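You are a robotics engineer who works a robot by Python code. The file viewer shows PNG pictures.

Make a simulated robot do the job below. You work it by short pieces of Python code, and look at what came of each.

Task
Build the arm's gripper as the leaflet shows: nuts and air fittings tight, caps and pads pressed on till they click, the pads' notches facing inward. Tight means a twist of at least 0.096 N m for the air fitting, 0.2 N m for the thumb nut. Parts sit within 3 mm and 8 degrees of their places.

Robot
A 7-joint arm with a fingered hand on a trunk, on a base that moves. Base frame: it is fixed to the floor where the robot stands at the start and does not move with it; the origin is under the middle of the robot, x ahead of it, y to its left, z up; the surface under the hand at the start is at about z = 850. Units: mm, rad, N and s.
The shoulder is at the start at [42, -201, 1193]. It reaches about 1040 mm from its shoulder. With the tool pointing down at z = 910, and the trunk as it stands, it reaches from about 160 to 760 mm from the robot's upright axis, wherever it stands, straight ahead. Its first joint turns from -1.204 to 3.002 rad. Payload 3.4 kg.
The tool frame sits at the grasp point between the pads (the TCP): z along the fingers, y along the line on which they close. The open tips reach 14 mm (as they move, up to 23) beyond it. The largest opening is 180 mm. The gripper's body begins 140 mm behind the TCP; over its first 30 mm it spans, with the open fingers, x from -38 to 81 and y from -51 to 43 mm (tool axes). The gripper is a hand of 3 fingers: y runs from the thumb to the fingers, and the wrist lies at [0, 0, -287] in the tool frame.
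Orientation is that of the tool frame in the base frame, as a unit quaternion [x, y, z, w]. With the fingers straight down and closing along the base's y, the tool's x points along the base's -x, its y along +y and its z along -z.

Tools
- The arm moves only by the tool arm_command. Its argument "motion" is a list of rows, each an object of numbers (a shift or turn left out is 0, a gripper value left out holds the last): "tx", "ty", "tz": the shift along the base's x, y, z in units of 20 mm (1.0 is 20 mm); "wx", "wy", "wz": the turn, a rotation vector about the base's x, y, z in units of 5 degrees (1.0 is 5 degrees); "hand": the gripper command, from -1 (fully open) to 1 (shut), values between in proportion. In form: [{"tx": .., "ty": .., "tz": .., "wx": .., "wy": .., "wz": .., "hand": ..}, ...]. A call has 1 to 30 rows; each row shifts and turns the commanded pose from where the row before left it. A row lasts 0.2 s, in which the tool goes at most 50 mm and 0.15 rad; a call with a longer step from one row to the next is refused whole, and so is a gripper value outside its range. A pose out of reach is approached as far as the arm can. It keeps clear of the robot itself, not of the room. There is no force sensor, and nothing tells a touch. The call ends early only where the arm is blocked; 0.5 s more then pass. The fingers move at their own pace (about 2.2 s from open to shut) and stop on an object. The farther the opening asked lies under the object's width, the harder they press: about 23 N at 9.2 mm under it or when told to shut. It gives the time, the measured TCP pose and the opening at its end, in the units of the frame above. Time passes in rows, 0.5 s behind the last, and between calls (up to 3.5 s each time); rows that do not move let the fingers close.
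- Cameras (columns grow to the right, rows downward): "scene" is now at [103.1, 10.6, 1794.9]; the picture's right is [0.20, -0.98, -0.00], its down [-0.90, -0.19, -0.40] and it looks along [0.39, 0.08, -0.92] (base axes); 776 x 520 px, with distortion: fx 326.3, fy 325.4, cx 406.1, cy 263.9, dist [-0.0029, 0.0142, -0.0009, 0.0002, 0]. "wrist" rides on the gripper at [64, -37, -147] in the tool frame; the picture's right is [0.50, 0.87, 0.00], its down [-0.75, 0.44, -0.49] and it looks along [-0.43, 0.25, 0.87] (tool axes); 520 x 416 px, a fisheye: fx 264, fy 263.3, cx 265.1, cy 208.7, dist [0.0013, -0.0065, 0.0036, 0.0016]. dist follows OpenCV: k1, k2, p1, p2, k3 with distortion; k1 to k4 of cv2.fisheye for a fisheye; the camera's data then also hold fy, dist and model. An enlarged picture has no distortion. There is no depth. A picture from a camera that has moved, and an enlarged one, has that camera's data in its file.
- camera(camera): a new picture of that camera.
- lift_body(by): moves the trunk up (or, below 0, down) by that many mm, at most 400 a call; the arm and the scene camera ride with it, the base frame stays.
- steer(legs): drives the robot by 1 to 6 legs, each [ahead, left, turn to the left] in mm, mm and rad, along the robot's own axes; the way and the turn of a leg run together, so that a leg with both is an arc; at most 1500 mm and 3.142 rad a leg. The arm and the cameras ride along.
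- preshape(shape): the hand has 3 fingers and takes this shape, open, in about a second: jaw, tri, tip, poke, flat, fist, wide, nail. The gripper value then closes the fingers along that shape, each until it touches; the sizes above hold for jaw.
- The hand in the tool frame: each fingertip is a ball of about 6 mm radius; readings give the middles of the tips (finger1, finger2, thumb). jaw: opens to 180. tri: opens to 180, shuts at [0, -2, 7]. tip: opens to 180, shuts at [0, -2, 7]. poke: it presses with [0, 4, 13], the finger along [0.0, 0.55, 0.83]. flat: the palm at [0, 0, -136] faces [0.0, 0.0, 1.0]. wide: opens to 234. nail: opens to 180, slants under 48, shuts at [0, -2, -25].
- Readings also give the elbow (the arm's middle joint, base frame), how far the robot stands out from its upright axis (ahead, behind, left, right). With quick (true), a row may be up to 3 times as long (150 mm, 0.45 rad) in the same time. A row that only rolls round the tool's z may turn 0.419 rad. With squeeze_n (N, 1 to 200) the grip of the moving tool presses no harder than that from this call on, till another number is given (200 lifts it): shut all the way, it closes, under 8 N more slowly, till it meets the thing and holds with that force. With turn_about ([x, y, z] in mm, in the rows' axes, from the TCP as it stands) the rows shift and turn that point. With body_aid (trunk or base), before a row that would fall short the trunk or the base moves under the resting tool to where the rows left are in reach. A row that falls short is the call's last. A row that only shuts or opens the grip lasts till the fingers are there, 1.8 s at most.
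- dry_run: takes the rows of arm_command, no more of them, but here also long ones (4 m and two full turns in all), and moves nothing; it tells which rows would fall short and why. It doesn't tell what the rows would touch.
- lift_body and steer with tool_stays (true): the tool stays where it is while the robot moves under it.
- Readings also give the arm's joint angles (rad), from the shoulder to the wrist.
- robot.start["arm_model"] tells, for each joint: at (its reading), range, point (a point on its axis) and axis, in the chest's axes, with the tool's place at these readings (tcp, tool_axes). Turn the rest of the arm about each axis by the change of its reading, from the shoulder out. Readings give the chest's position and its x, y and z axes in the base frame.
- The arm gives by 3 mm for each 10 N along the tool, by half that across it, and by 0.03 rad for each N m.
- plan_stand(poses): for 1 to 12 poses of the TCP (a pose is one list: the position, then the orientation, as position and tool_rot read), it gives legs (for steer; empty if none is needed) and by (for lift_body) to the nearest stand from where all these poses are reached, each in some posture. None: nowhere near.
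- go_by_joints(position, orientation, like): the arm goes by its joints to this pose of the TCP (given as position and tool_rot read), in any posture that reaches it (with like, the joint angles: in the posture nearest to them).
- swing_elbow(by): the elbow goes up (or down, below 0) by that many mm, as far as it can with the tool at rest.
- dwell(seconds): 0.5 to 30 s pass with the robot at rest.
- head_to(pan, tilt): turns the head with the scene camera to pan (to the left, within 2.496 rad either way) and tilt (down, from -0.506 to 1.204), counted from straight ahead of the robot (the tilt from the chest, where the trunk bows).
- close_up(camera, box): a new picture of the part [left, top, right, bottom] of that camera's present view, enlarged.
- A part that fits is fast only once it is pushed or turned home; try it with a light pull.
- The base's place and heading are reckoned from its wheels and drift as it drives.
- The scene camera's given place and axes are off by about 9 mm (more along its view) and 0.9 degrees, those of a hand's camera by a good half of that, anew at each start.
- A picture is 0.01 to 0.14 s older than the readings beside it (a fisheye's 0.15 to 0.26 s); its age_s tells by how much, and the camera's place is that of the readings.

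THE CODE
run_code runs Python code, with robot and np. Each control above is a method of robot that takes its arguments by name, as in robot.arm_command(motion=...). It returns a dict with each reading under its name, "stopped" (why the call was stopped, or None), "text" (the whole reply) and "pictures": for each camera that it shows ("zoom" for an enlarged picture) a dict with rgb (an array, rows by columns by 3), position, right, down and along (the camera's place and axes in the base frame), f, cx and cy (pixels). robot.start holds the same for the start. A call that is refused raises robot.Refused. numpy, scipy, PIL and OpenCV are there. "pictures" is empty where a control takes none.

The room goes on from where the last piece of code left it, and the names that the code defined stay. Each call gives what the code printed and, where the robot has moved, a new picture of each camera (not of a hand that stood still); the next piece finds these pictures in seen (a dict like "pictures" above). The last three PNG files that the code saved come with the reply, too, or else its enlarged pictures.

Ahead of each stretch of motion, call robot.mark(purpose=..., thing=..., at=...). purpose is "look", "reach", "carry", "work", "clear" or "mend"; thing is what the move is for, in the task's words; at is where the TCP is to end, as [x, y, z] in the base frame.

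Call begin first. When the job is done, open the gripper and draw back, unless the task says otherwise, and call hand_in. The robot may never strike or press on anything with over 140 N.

Request:
begin()

```text
The code runs in /workdir/runs/start0.
t: 0.0
position: [505.8, 134.4, 1216.2]
tool_rot: [0.0, 1.0, 0.0, -0.002]
width: 180.0
shape: jaw
fingertips: [[84.1, 48.0, 6.7], [-82.9, 48.1, 7.0], [0.1, -96.1, 7.1]]
joint angles: [2.018, 0.016, -1.169, 1.405, 1.906, -2.011, -0.03]
elbow: [393.9, -179.0, 1344.8]
trunk travel left (down, up): [-300.0, 242.0]
robot x, y, heading: [0.5, -0.8, 0.001]
stands out: [599.0, 255.0, 236.0, 272.0]
chest position: [24.8, -1.9, 1192.6]
chest axes: [[0.9971, 0.0001, -0.0755], [0.0, 1.0, 0.0014], [0.0755, -0.0014, 0.9971]]
head pan, tilt: [0.206, 1.157]
at 0 s; pictures: scene, wrist
```

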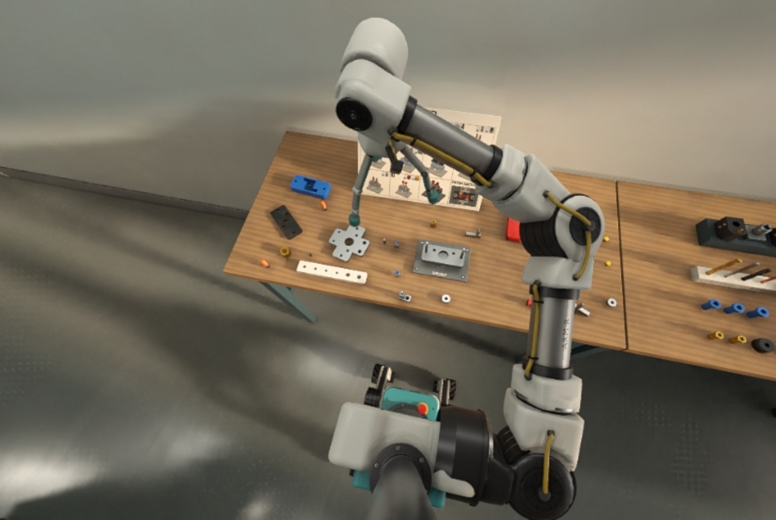

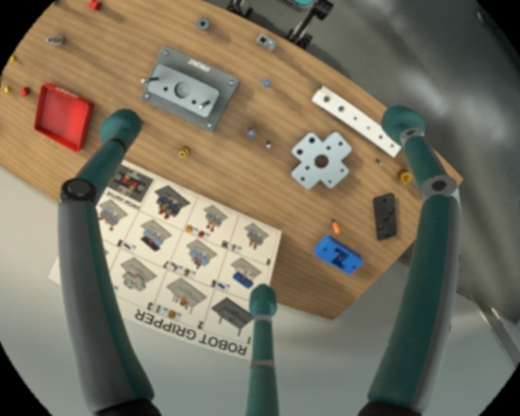

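```python
import os
from PIL import Image
print(robot.start.keys())
print(robot.start["arm_model"])
for k,v in robot.start["pictures"].items():
    print(k,{a:b for a,b in v.items() if a!='rgb'})
r=robot.close_up(camera="wrist",box=[40,150,300,360])
z=r["pictures"]["zoom"]; print(z['rgb'].shape,{a:b for a,b in z.items() if a!='rgb'})
Image.fromarray(np.rot90(z['rgb'],2)).save('a.png')
r=robot.close_up(camera="scene",box=[350,95,510,215])
z=r["pictures"]["zoom"]; print(z['rgb'].shape)
Image.fromarray(z['rgb']).save('b.png')
print(r['text'])
```

```text
dict_keys(['stopped', 'text', 't', 'position', 'tool_rot', 'width', 'shape', 'fingertips', 'joint angles', 'elbow', 'trunk travel left (down, up)', 'robot x, y, heading', 'stands out', 'chest position', 'chest axes', 'head pan, tilt', 'pictures', 'arm_model'])
{'at': [2.01725, 0.01588, -1.16885, 1.40464, 1.9059, -2.00992, -0.03054], 'range': [[-1.15192, 2.96706], [-0.40143, 2.56563], [-2.56563, 2.56563], [0.03491, 2.51327], [-2.86234, 2.86234], [-2.00713, 2.00713], [-3.00197, 3.00197]], 'point': [[15.7, -124.3, 0.5], [15.7, -199.3, 0.7], [119.7, -201.0, 50.9], [357.1, -175.6, 179.5], [385.8, -78.1, 239.6], [450.5, 138.7, 347.3], [454.8, 138.6, 292.4]], 'axis': [[-0.0001, -1.0, 0.0014], [0.435, -0.0013, -0.9004], [0.9003, -0.0153, 0.435], [-0.406, -0.39, 0.8265], [-0.0059, 0.9055, 0.4244], [0.9965, -0.0298, 0.0775], [0.0775, -0.0018, -0.997]], 'slides': [False, False, False, False, False, False, False], 'tcp': [472.7, 138.1, 60.9], 'tool_axes': [[-0.997, -0.0007, -0.0775], [-0.0005, 1.0, -0.0019], [0.0775, -0.0018, -0.997]]}
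scene {'position': array([ 103.1,   10.6, 1794.9]), 'right': array([ 0.2043, -0.9789, -0.0021]), 'down': array([-0.8974, -0.1864, -0.3998]), 'along': array([ 0.391 ,  0.0836, -0.9166]), 'f': 326.3, 'cx': 406.1, 'cy': 263.9, 'fy': 325.4, 'dist': array([-0.0029,  0.0142, -0.0009,  0.0002,  0.    ]), 'model': 'radial', 'age_s': 0.046}
wrist {'position': array([ 443.6,   97.2, 1364.7]), 'right': array([-0.5001,  0.866 ,  0.0021]), 'down': array([0.7549, 0.4347, 0.4911]), 'along': array([ 0.4244,  0.2472, -0.8711]), 'f': 264.0, 'cx': 265.1, 'cy': 208.7, 'fy': 263.3, 'dist': array([ 0.0013, -0.0065,  0.0036,  0.0016]), 'model': 'fisheye', 'age_s': 0.218}
(520, 520, 3) {'position': array([ 443.6,   97.2, 1364.7]), 'right': array([-0.5001,  0.866 ,  0.0021]), 'down': array([0.7549, 0.4347, 0.4911]), 'along': array([ 0.4244,  0.2472, -0.8711]), 'f': 341.2, 'cx': 468.6, 'cy': 154.2, 'age_s': 0.218}
(519, 776, 3)
4.33 times; it has an f, cx and cy of its own
at 0 s; pictures: a.png, b.png
```

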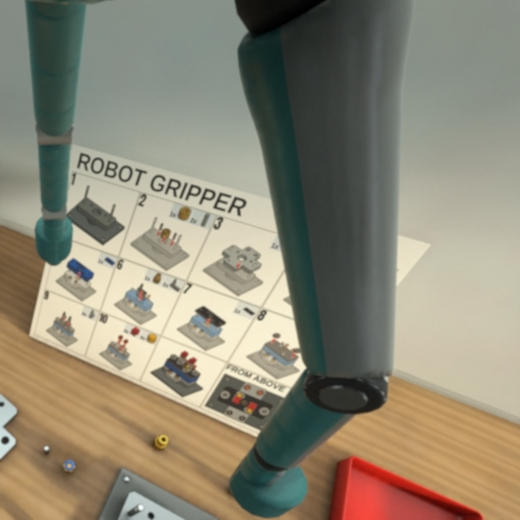

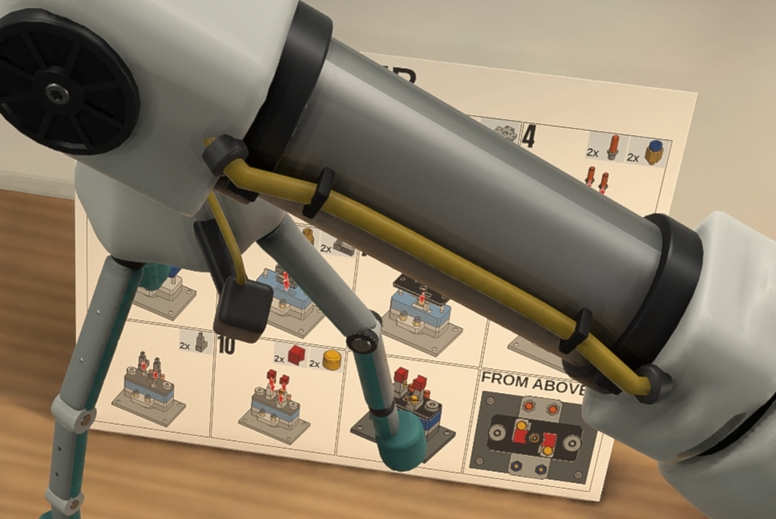

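```python
def zoom(cam,box,name=None,rot=0,scale=1):
    r=robot.close_up(camera=cam,box=[int(b) for b in box]); z=r["pictures"]["zoom"]
    if name:
        im=Image.fromarray(np.rot90(z['rgb'],rot))
        if scale!=1: im=im.resize((int(im.width*scale),int(im.height*scale)),Image.LANCZOS)
        im.save(name)
    return z
zs=[]
for box in ([195,270,275,350],[145,255,225,335],[100,235,180,315],[205,220,285,300],[155,205,235,285],[110,195,190,275]):
    zs.append(np.rot90(zoom('wrist',box)['rgb'],2))
Image.fromarray(np.vstack([np.hstack(zs[:3]),np.hstack(zs[3:])])).save('a.png')
zoom('scene',[260,160,440,310],'b.png',scale=1.5)
zoom('scene',[380,200,560,330],'c.png',scale=1.5)
```

```text
at 0 s; pictures: a.png, b.png, c.png
```

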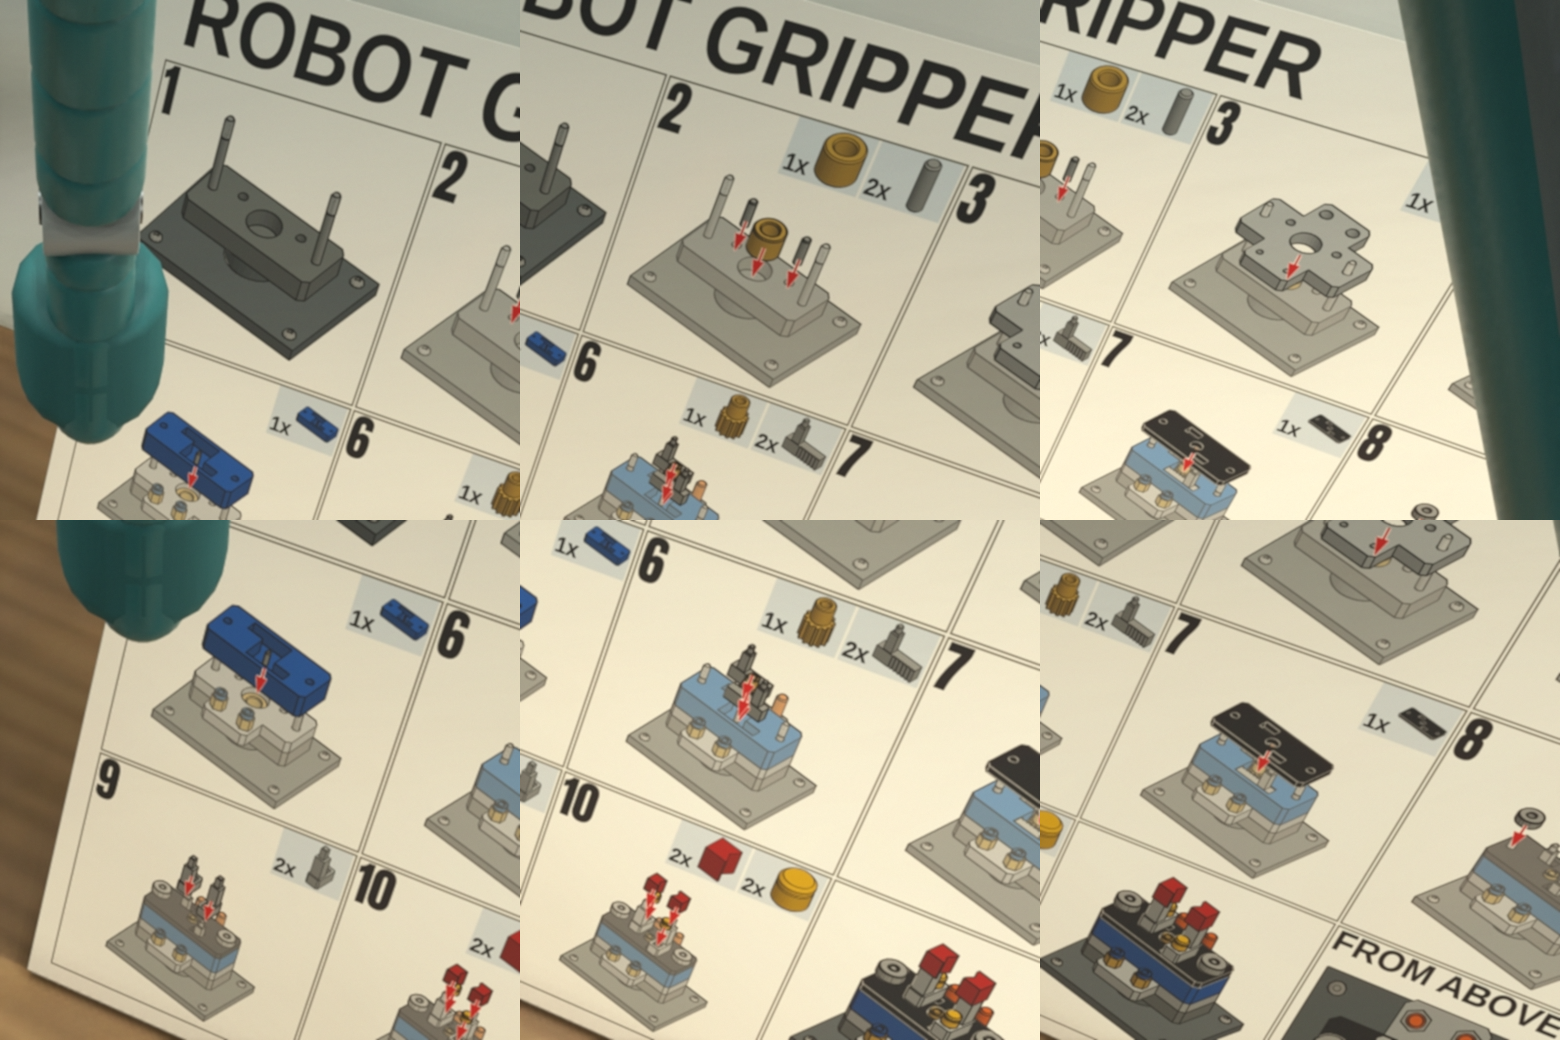

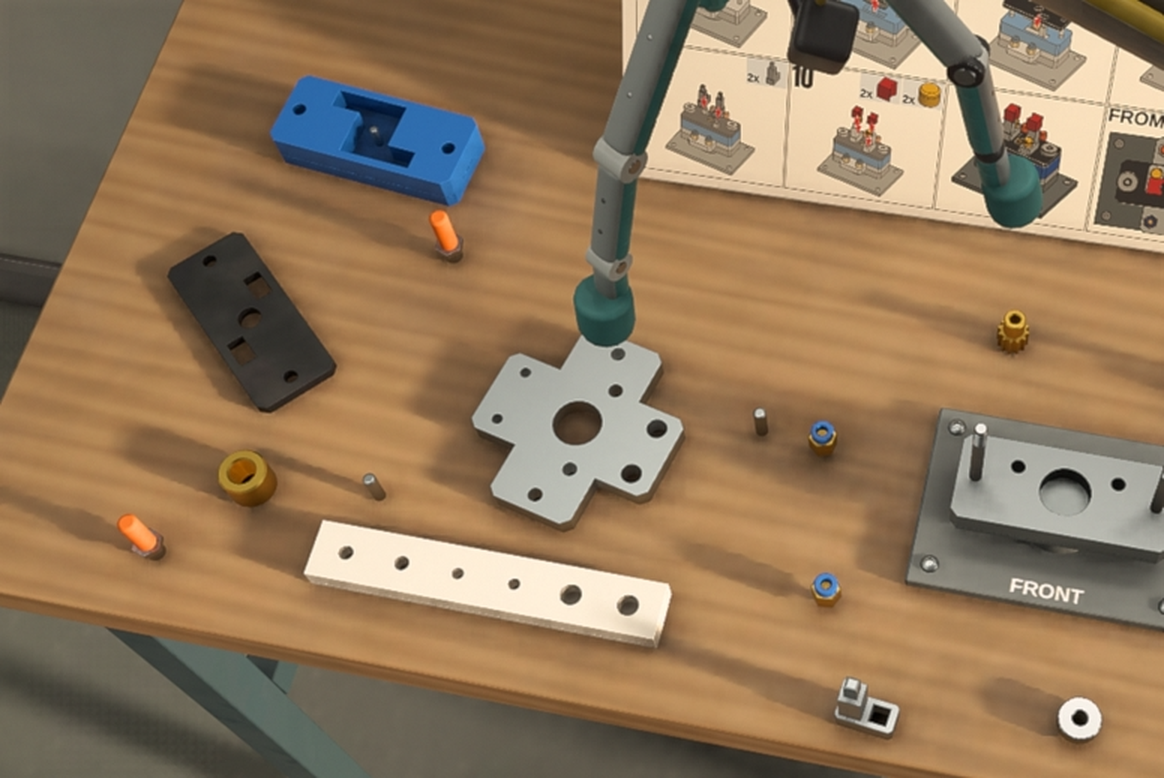

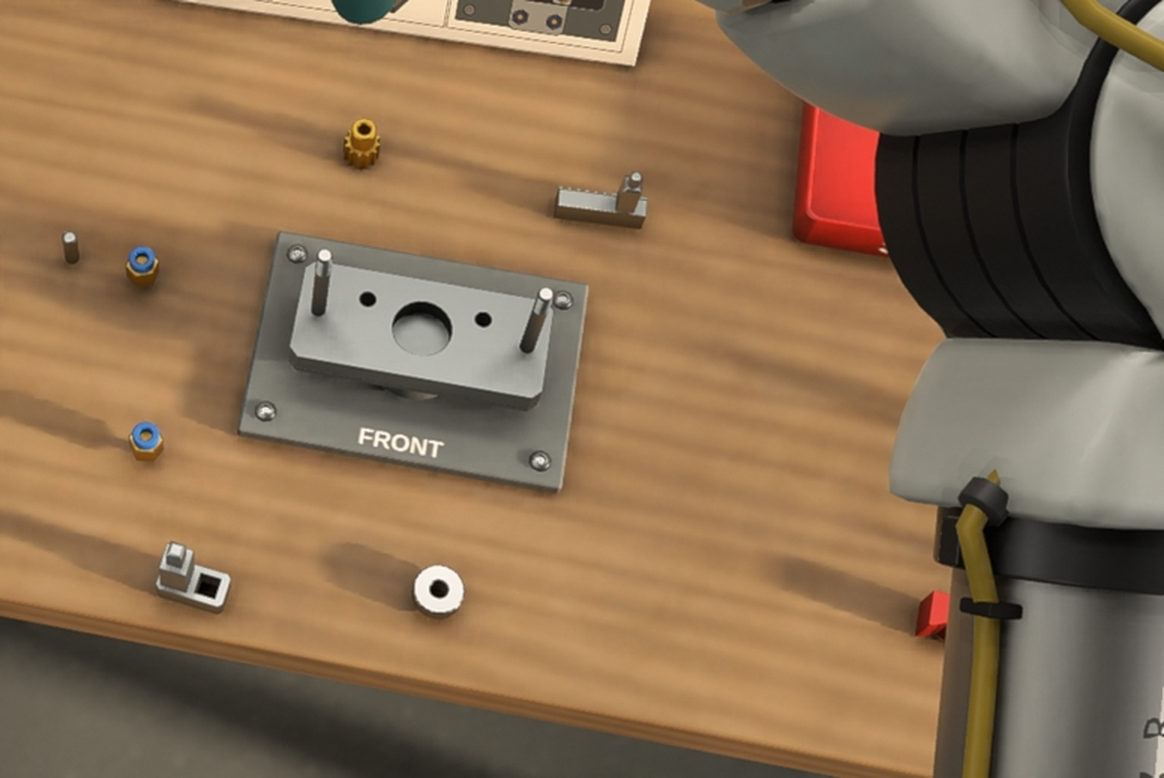

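```python
zoom('wrist',[0,0,150,150],'a.png',rot=2,scale=2)
zoom('scene',[500,200,660,340],'b.png',scale=1.5)
zoom('scene',[400,150,500,220],'c.png',scale=1.5)
```

```text
at 0 s; pictures: a.png, b.png, c.png
```

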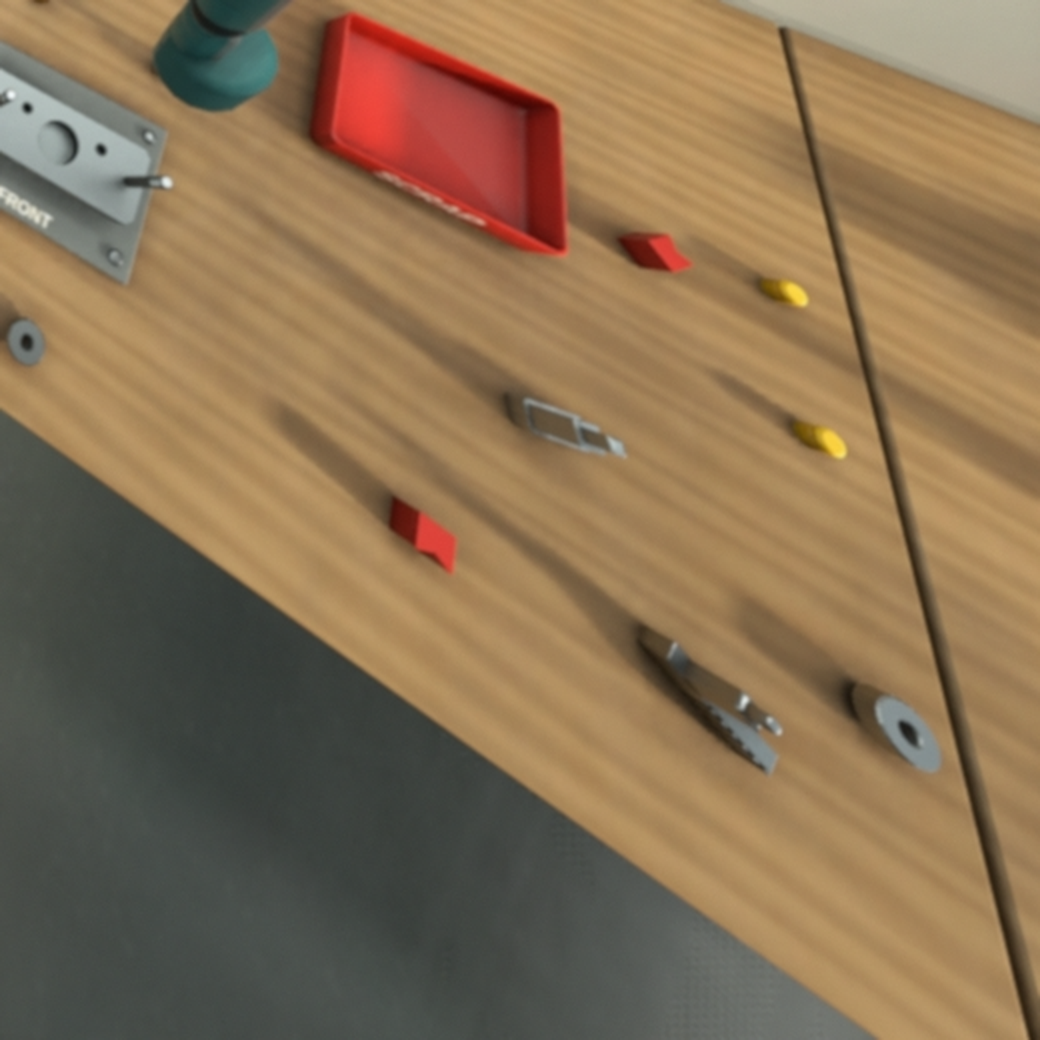

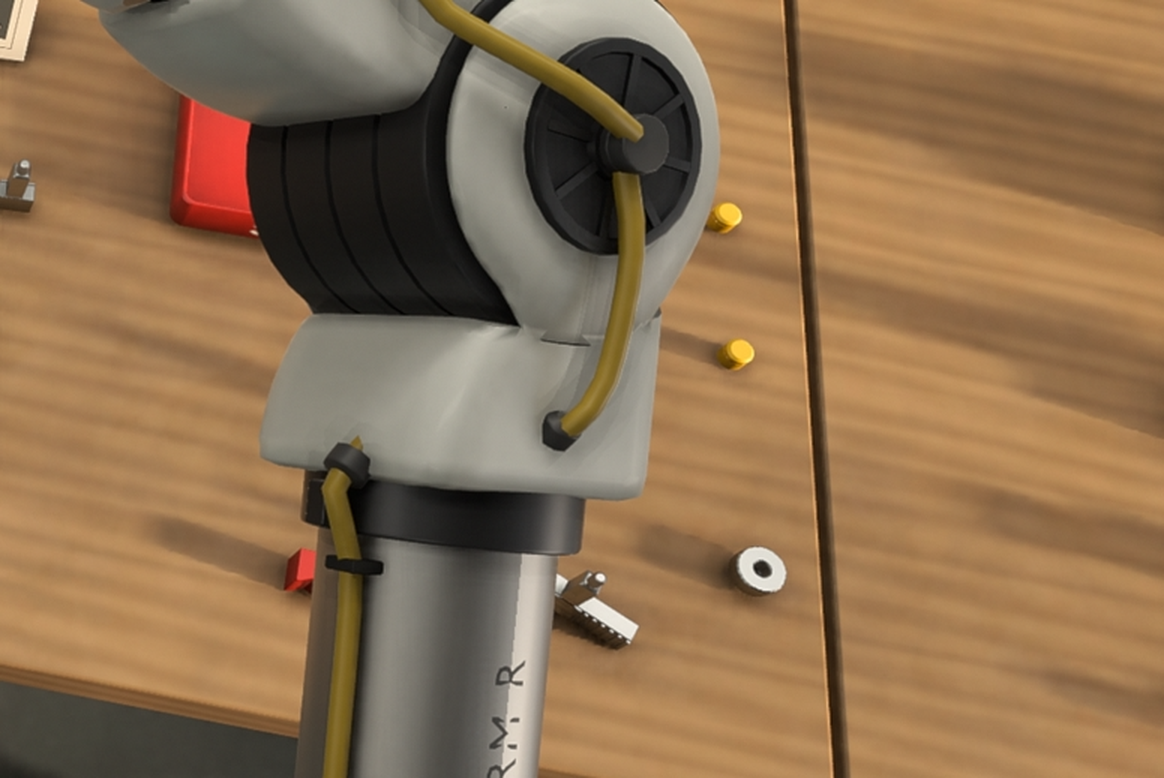

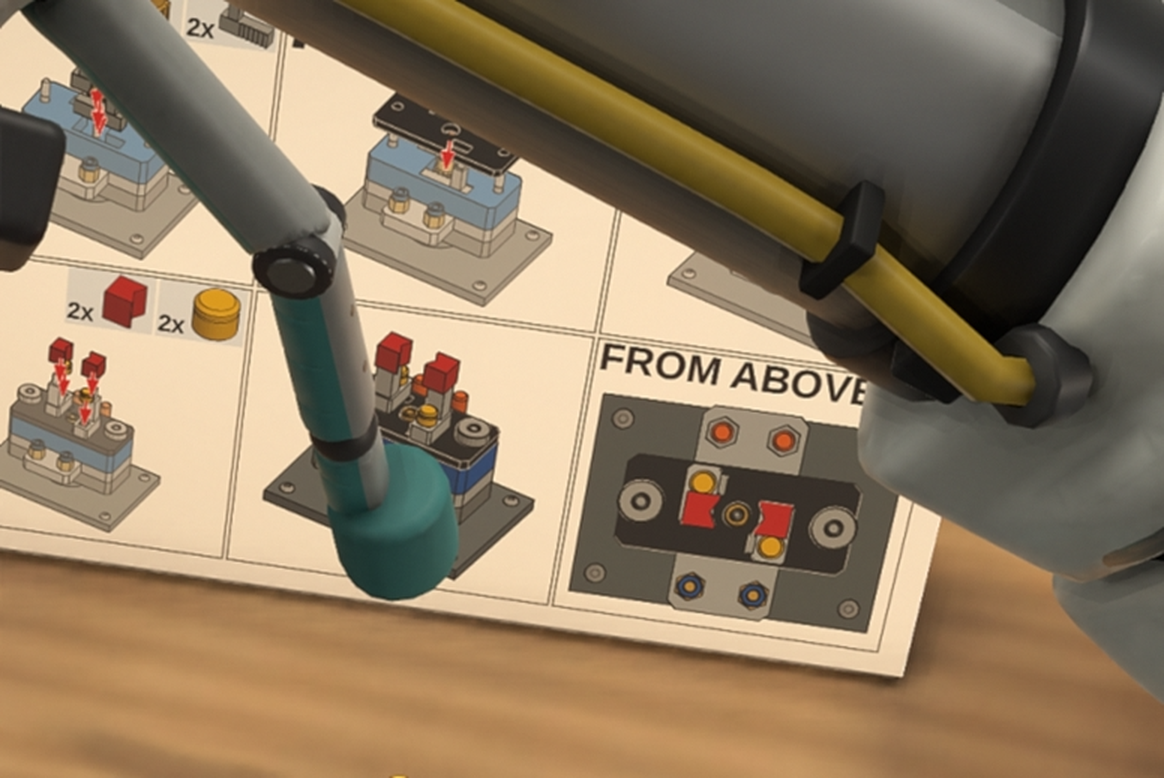

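```python
lib = r'''
import numpy as np, cv2, pickle, os
from PIL import Image, ImageDraw
from scipy.spatial.transform import Rotation as Rot
from scipy.optimize import least_squares
np.set_printoptions(precision=2,suppress=True,linewidth=160)
def camR(p):
    M=np.array([p['right'],p['down'],p['along']]).T
    u,s,vt=np.linalg.svd(M); return u@vt
def proj_c(p,X):
    X=np.asarray(X,float)
    if p.get('model')=='fisheye':
        r=np.hypot(X[...,0],X[...,1]); th=np.arctan2(r,X[...,2]); k=p['dist']
        td=th*(1+k[0]*th**2+k[1]*th**4+k[2]*th**6+k[3]*th**8)
        s=td/np.maximum(r,1e-9)
        return np.stack([p['f']*X[...,0]*s+p['cx'],p['fy']*X[...,1]*s+p['cy']],-1)
    x=X[...,0]/X[...,2]; y=X[...,1]/X[...,2]
    if p.get('model')=='radial':
        k1,k2,p1,p2,k3=p['dist']; r2=x*x+y*y; d=1+k1*r2+k2*r2**2+k3*r2**3
        x,y=x*d+2*p1*x*y+p2*(r2+2*x*x), y*d+p1*(r2+2*y*y)+2*p2*x*y
    return np.stack([p['f']*x+p['cx'],p.get('fy',p['f'])*y+p['cy']],-1)
def proj(p,X):
    return proj_c(p,(np.asarray(X,float)-p['position'])@camR(p))
def ray_c(p,uv):
    uv=np.asarray(uv,float)
    x=(uv[...,0]-p['cx'])/p['f']; y=(uv[...,1]-p['cy'])/p.get('fy',p['f'])
    if p.get('model')=='fisheye':
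        td=np.hypot(x,y); th=td.copy(); k=p['dist']
        for i in range(10): th=td/(1+k[0]*th**2+k[1]*th**4+k[2]*th**6+k[3]*th**8)
        s=np.sin(th)/np.maximum(td,1e-9); return np.stack([x*s,y*s,np.cos(th)],-1)
    if p.get('model')=='radial':
        k1,k2,p1,p2,k3=p['dist']; x0,y0=x,y
        for i in range(10):
            r2=x*x+y*y; d=1+k1*r2+k2*r2**2+k3*r2**3
            x,y=(x0-2*p1*x*y-p2*(r2+2*x*x))/d,(y0-p1*(r2+2*y*y)-2*p2*x*y)/d
    v=np.stack([x,y,np.ones_like(x)],-1); return v/np.linalg.norm(v,axis=-1,keepdims=True)
def ray(p,uv): return ray_c(p,uv)@camR(p).T
def onz(p,uv,z):
    d=ray(p,uv); t=(z-p['position'][2])/d[...,2]; return p['position']+d*t[...,None]
def tri(obs):
    A=np.zeros((3,3));b=np.zeros(3)
    for p,uv in obs:
        d=ray(p,uv); M=np.eye(3)-np.outer(d,d); A+=M; b+=M@p['position']
    X=np.linalg.solve(A,b)
    res=[np.linalg.norm(np.cross(ray(p,uv),X-p['position'])) for p,uv in obs]
    return X,np.array(res)
def ortho(ps,c,z,half,s,grid=0):
    # top view: up = +x, left = +y ; s px per mm
    if isinstance(ps,dict): ps=[ps]
    hx,hy=(half,half) if np.isscalar(half) else half
    H,W=int(2*hx*s),int(2*hy*s)
    xs=c[0]+hx-(np.arange(H)+.5)/s; ys=c[1]+hy-(np.arange(W)+.5)/s
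    X=np.stack([np.repeat(xs[:,None],W,1),np.repeat(ys[None],H,0),np.full((H,W),z)],-1)
    out=np.zeros((H,W,3),np.uint8)
    for p in ps:
        Xc=(X-p['position'])@camR(p); uv=proj_c(p,Xc).astype(np.float32)
        h,w=p['rgb'].shape[:2]
        ok=(uv[...,0]>=0)&(uv[...,0]<=w-1)&(uv[...,1]>=0)&(uv[...,1]<=h-1)&(Xc[...,2]>0)
        im=cv2.remap(p['rgb'],uv[...,0],uv[...,1],cv2.INTER_CUBIC); out[ok]=im[ok]
    if grid:
        for x in np.arange(np.ceil((c[0]-hx)/grid)*grid,c[0]+hx,grid):
            v=int(round((c[0]+hx-x)*s-.5))
            if 0<=v<H: out[v,::3]=(0,255,255); cv2.putText(out,'%g'%x,(2,v-2),0,.4,(255,255,255),1)
        for y in np.arange(np.ceil((c[1]-hy)/grid)*grid,c[1]+hy,grid):
            u=int(round((c[1]+hy-y)*s-.5))
            if 0<=u<W: out[::3,u]=(0,255,255); cv2.putText(out,'%g'%y,(u+2,12),0,.4,(255,255,255),1)
    return out
def save(a,n,scale=1):
    if scale!=1: a=cv2.resize(np.ascontiguousarray(a),None,fx=scale,fy=scale,interpolation=cv2.INTER_CUBIC)
    Image.fromarray(np.ascontiguousarray(a)).save(n)
'''
open('lib.py','w').write(lib); exec(lib)
S0=robot.start['pictures']['scene']; W0=robot.start['pictures']['wrist']
sz0=[zoom('scene',[u,v,u+129,v+86]) for v in (160,220,280) for u in (230,330,430,530)]
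wz0=[zoom('wrist',[u,v,u+86,v+86]) for v in (0,65,130,195) for u in (0,65,130,195,260,325,390)]
save(ortho(sz0,(500,-20),850,(220,520),1.6,50),'a.png')
save(ortho(wz0,(500,-20),850,(220,520),1.6,50),'b.png')
print({a:b for a,b in sz0[0].items() if a!='rgb'})
```

```text
{'position': array([ 103.1,   10.6, 1794.9]), 'right': array([ 0.2 , -0.98, -0.  ]), 'down': array([-0.9 , -0.19, -0.4 ]), 'along': array([ 0.39,  0.08, -0.92]), 'f': 1962.7, 'cx': 1059.2, 'cy': 626.5, 'age_s': 0.046}
at 0 s; pictures: a.png, b.png
```

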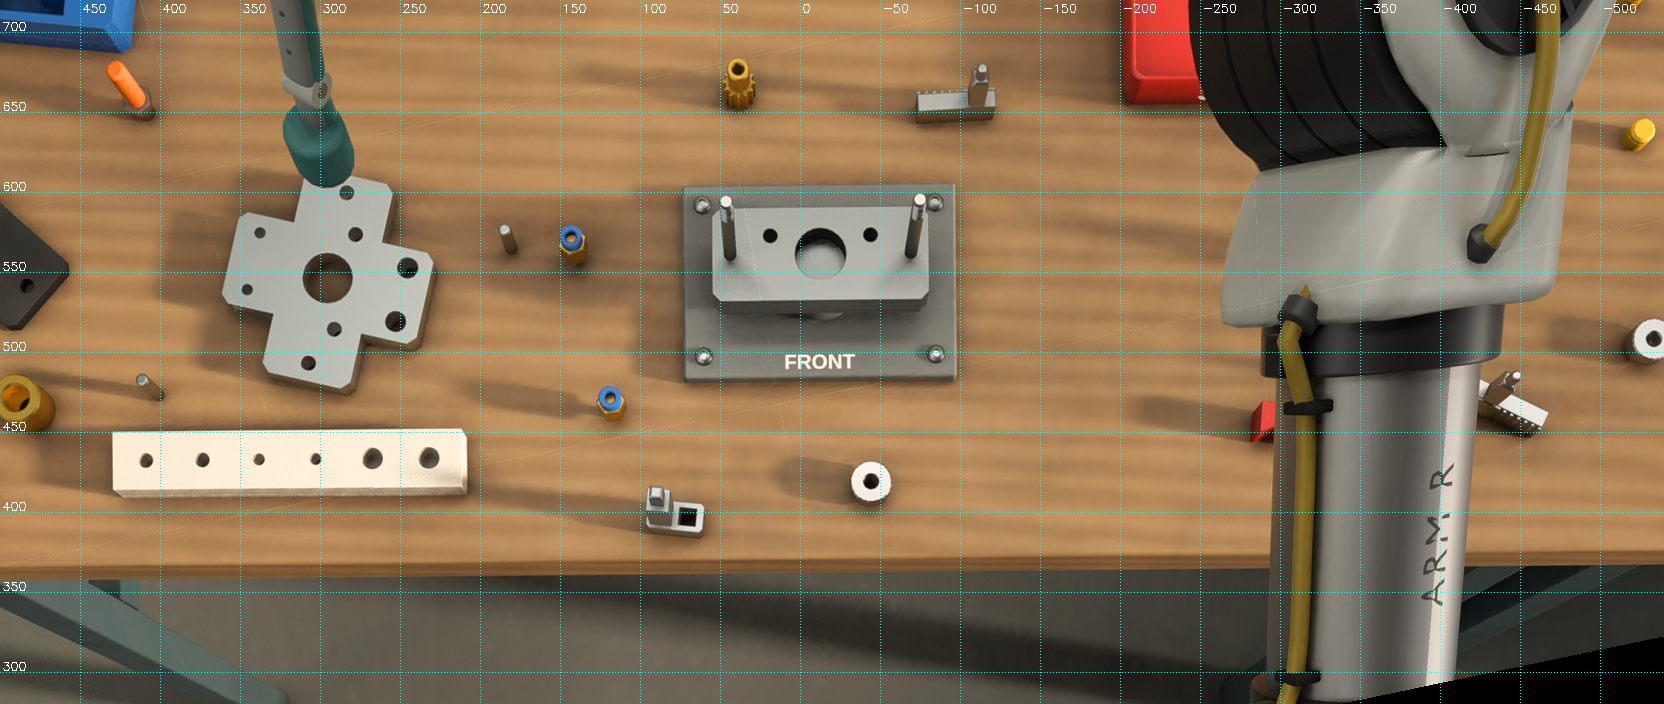

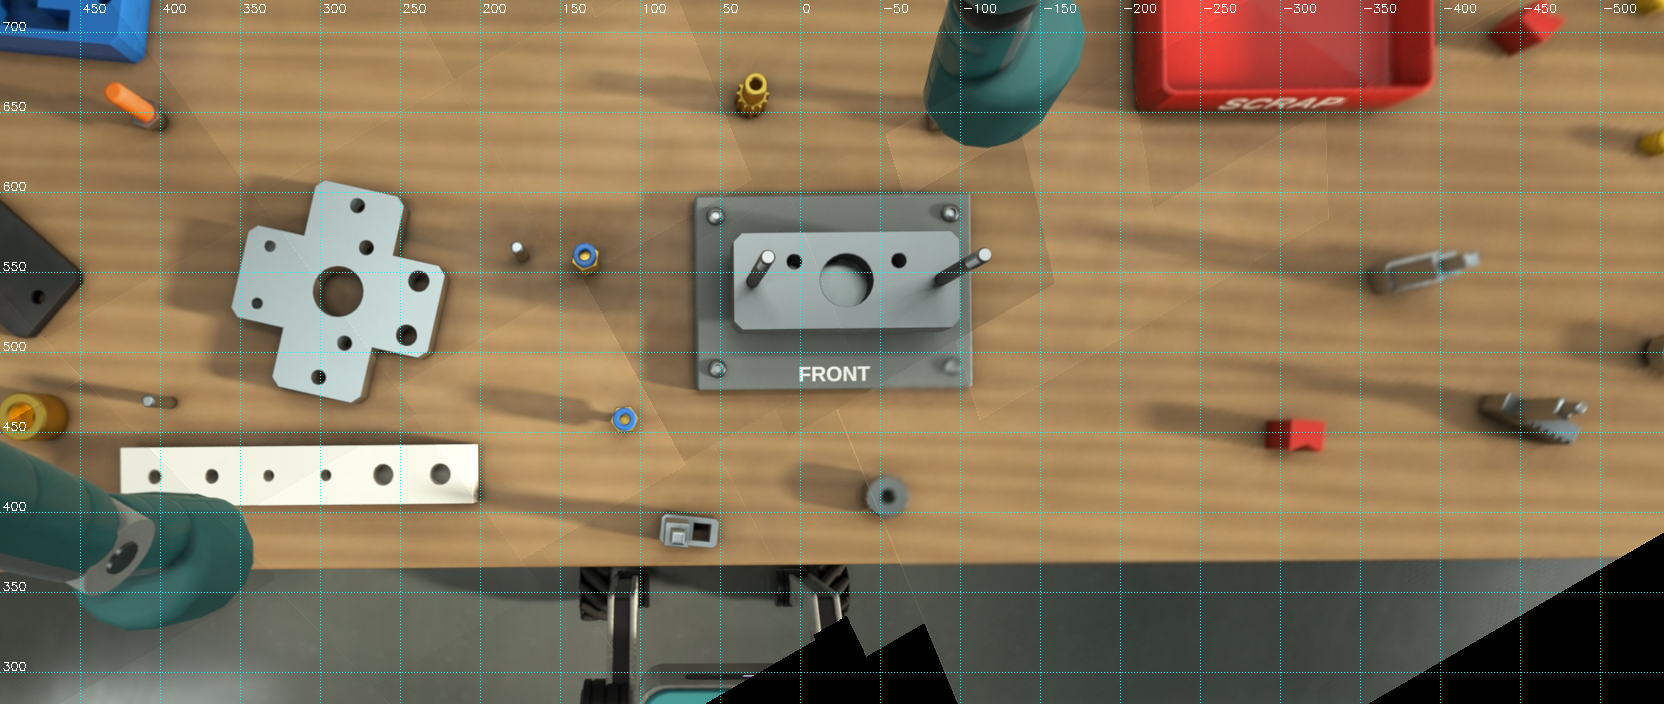

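```python
save(ortho(sz0,(570,430),850,(230,200),2.4,50),'a.png')
t=[zoom('wrist',b)['rgb'] for b in ([80,90,170,180],[220,265,310,355],[360,90,450,180])]
save(np.hstack(t),'b.png')
t=[zoom('scene',b)['rgb'] for b in ([300,170,400,240],[380,150,480,220])]
save(np.hstack(t),'c.png')
def Q(yaw): # tool down, yaw (deg) about base z from the start orientation
    return (Rot.from_euler('z',yaw,degrees=True)*Rot.from_quat([0,1,0,0])).as_quat()
P=dict(bush=(460,480),dA=(470,395),dB=(560,175),plate=(540,290),oA=(650,405),oB=(380,560),hous=(720,480),cover=(570,530),pin=(655,35),rA=(650,-95),fix=(540,-15),rB=(460,-445),nB=(500,-535),c1=(635,-520),c2=(715,-520))
def ps(names,z=870,yaw=0):
    r=robot.plan_stand(poses=[[P[n][0],P[n][1],z]+list(Q(yaw)) for n in names]); print(names,r['text'])
ps(['bush','dA','dB','plate','oA','oB','hous','cover','pin','rA','fix'])
ps(['bush','oB','hous','cover','rA','fix','rB'])
ps(['fix','rB','nB','c1','c2'])
ps(['fix','rB','nB','c1','c2','hous','oB'])
```

```text
['bush', 'dA', 'dB', 'plate', 'oA', 'oB', 'hous', 'cover', 'pin', 'rA', 'fix'] legs: [[225.0, 300.0, 0.0]]
by: 0.0
['bush', 'oB', 'hous', 'cover', 'rA', 'fix', 'rB'] legs: [[225.0, 300.0, 0.0]]
by: 0.0
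['fix', 'rB', 'nB', 'c1', 'c2'] legs: [[150.0, -75.0, 0.0]]
by: 0.0
['fix', 'rB', 'nB', 'c1', 'c2', 'hous', 'oB'] legs: [[150.0, 75.0, 0.0], [0.0, 0.0, 0.524]]
by: -200.0
at 0 s; pictures: scene, wrist, a.png, b.png, c.png
```

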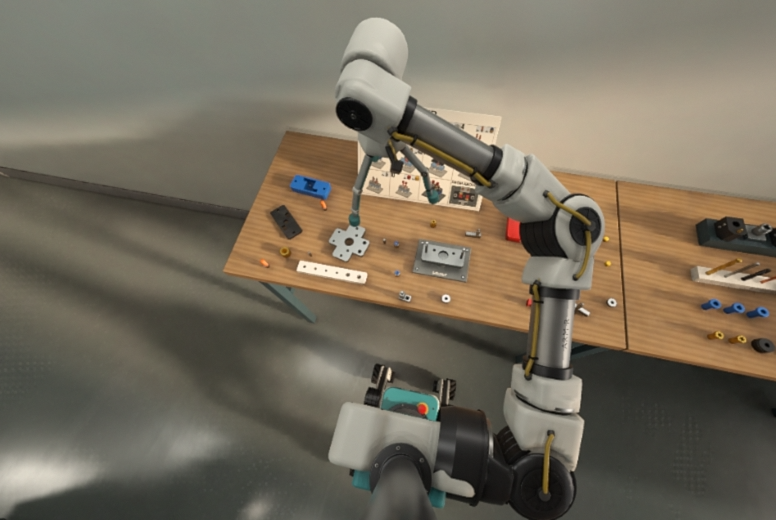

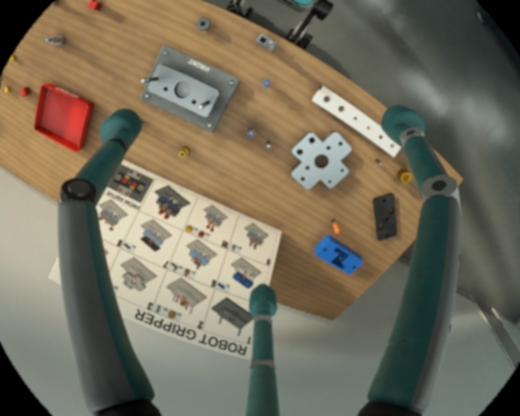

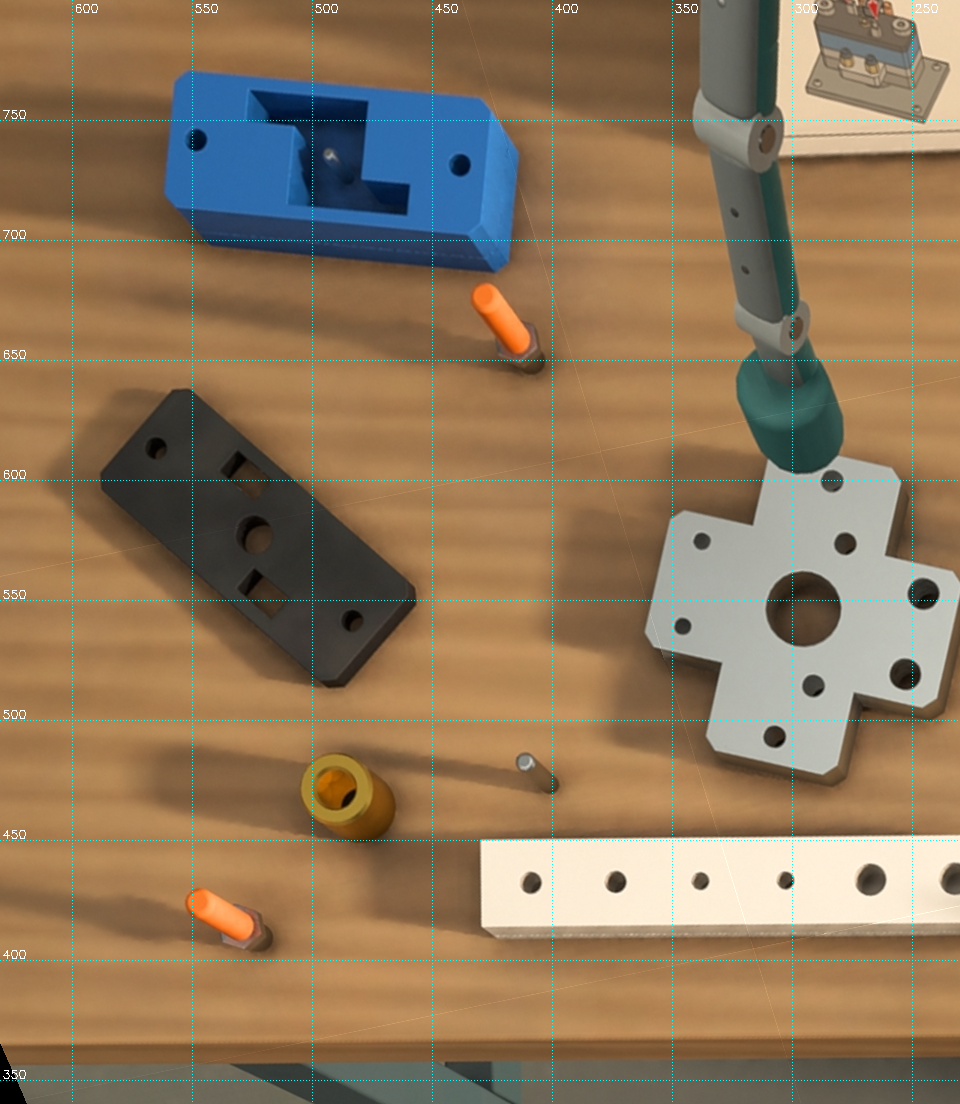

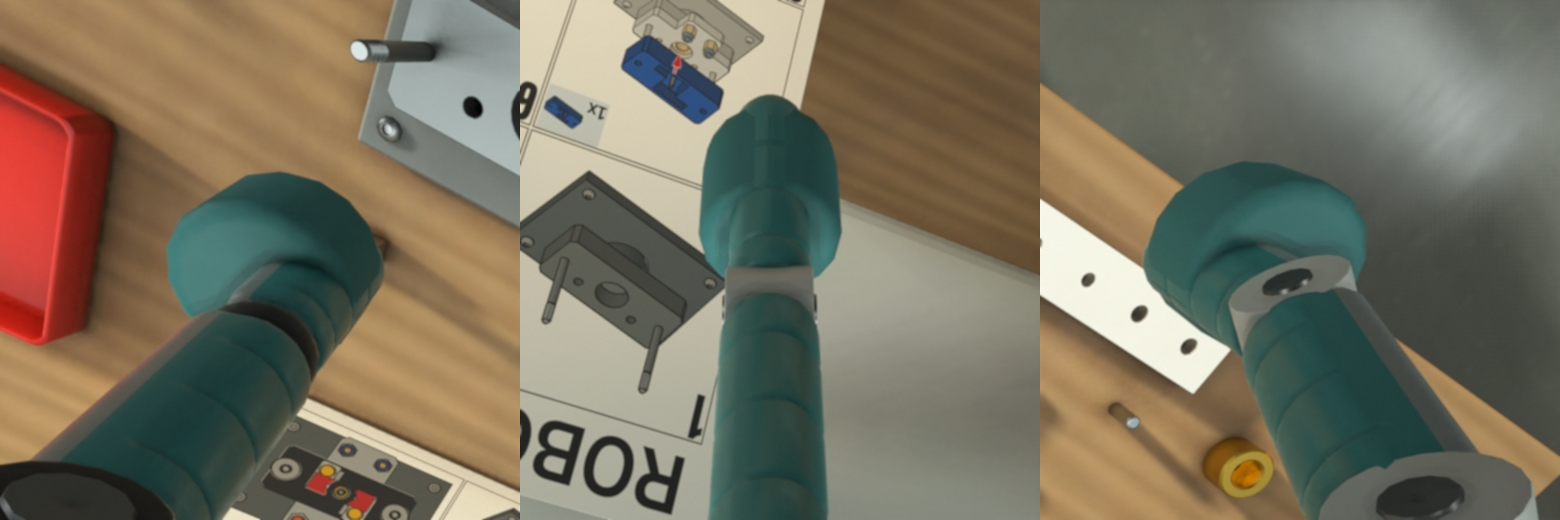

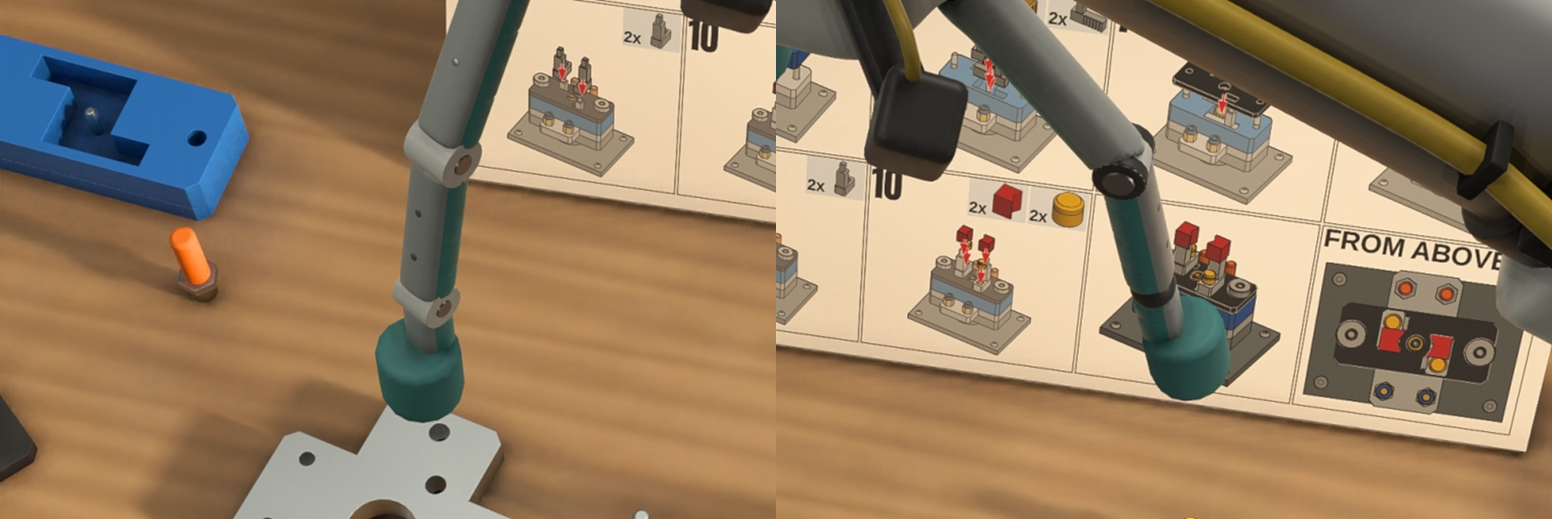

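```python
print('leg foot',onz(S0,np.array([315,320.]),0), 'right leg',onz(S0,np.array([580,353.]),0),'wheel',onz(S0,np.array([[380,365.],[450,380]]),100))
zoom('scene',[230,260,480,430],'a.png',scale=1.5)
AM=robot.start['arm_model']
def fk_chest(q):
    R=np.array(AM['tool_axes']).T; p=np.array(AM['tcp'],float); pts=np.array(AM['point'],float)
    for i in range(6,-1,-1):
        a=np.array(AM['axis'][i]); a=a/np.linalg.norm(a); M=Rot.from_rotvec(a*(q[i]-AM['at'][i])).as_matrix(); o=np.array(AM['point'][i])
        p=o+M@(p-o); R=M@R; pts[i+1:]=o+(pts[i+1:]-o)@M.T
    return p,R,pts
st=robot.start
Rc=np.array(st['chest axes']).T; pc=np.array(st['chest position'])
p,R,pts=fk_chest(st['joint angles']); print(pc+Rc@p); print(pc+pts@Rc.T)
for q4 in (0.035,0.3,0.6,0.9,1.2,2.0,2.3,2.5):
    q=list(AM['at']); q[3]=q4; pts=fk_chest(q)[2]; print(q4,np.linalg.norm(pts[5]-pts[1]))
r=robot.camera(camera='wrist'); print(r.keys(), r['text'])
print(robot.dry_run(motion=[dict(tx=-7.7,ty=1.7,tz=-17)])['text'])
```

```text
leg foot [429.32 602.61   0.  ] right leg [ 546.73 -843.57    0.  ] wheel [[ 258.65  179.93  100.  ]
 [ 259.77 -172.97  100.  ]]
[ 500.65  135.8  1218.11]
[[  40.49 -126.2  1191.74]
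 [  40.51 -201.2  1191.83]
 [ 147.96 -202.97 1234.11]
 [ 394.31 -177.76 1344.63]
 [ 427.4   -80.32 1402.54]
 [ 499.92  136.37 1505.36]
 [ 500.1   136.27 1450.29]]
0.035 745.1385639830208
0.3 753.9307621380888
0.6 747.9581729311818
0.9 725.2131955767727
1.2 686.2091143724346
2.0 510.5075693340784
2.3 422.00860193527313
2.5 357.6867265429262
dict_keys(['stopped', 'text', 'taken', 'pictures']) taken
every row is in reach
fingertips at the last pose, as now bent (base frame): [[268.0, 218.0, 870.0], [434.0, 218.0, 870.0], [351.0, 74.0, 870.0]]
at 0 s; pictures: scene, wrist, a.png
```

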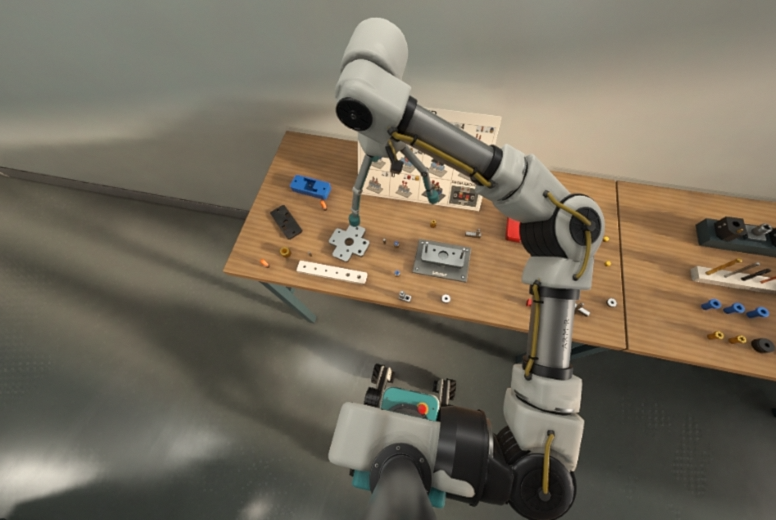

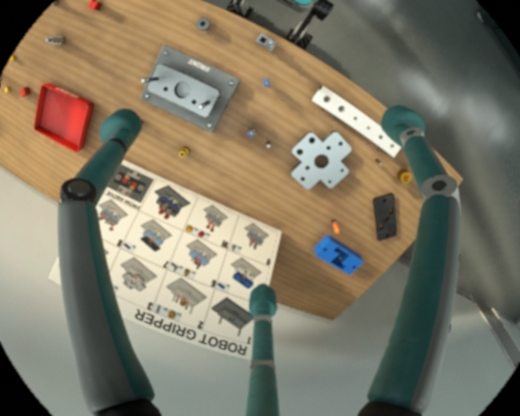

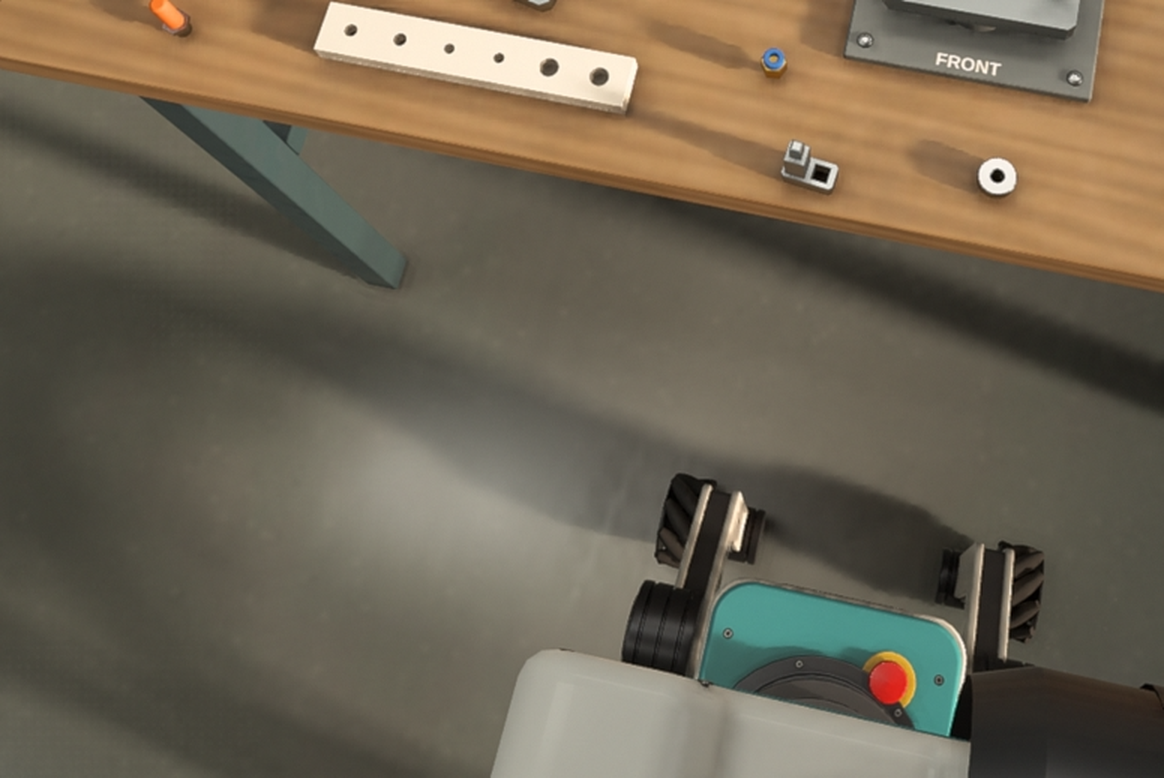

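```python
robot.mark(purpose="reach",thing="bushing",at=[460,480,875])
r=robot.steer(legs=[[38,455,0]]); print(r['text'])
r=robot.head_to(pan=-0.5,tilt=1.03); print(r['text'])
```

```text
t: 3.1
position: [544.5, 589.5, 1216.5]
tool_rot: [-0.002, 1.0, 0.001, -0.002]
width: 180.0
shape: jaw
fingertips: [[84.1, 48.0, 6.7], [-82.9, 48.1, 7.0], [0.1, -96.1, 7.1]]
joint angles: [2.018, 0.016, -1.168, 1.405, 1.908, -2.011, -0.03]
elbow: [430.8, 276.3, 1344.9]
trunk travel left (down, up): [-300.0, 242.0]
robot x, y, heading: [36.1, 454.2, 0.002]
stands out: [598.0, 265.0, 260.0, 272.0]
chest position: [65.4, 452.4, 1194.0]
chest axes: [[0.9971, 0.003, -0.0755], [-0.0029, 1.0, 0.0014], [0.0755, -0.0011, 0.9971]]
head pan, tilt: [0.206, 1.155]
t: 4.6
position: [544.8, 589.2, 1216.5]
tool_rot: [-0.002, 1.0, 0.001, -0.001]
width: 180.0
shape: jaw
fingertips: [[84.1, 48.0, 6.7], [-82.9, 48.1, 7.0], [0.1, -96.1, 7.1]]
joint angles: [2.018, 0.016, -1.168, 1.405, 1.906, -2.011, -0.03]
elbow: [430.8, 276.3, 1344.9]
trunk travel left (down, up): [-300.0, 242.0]
robot x, y, heading: [36.1, 453.9, 0.002]
stands out: [598.0, 265.0, 260.0, 272.0]
chest position: [65.5, 452.1, 1194.0]
chest axes: [[0.9971, 0.0029, -0.0755], [-0.0028, 1.0, 0.0013], [0.0755, -0.0011, 0.9971]]
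head pan, tilt: [-0.499, 1.03]
at 5 s; pictures: scene, wrist
```

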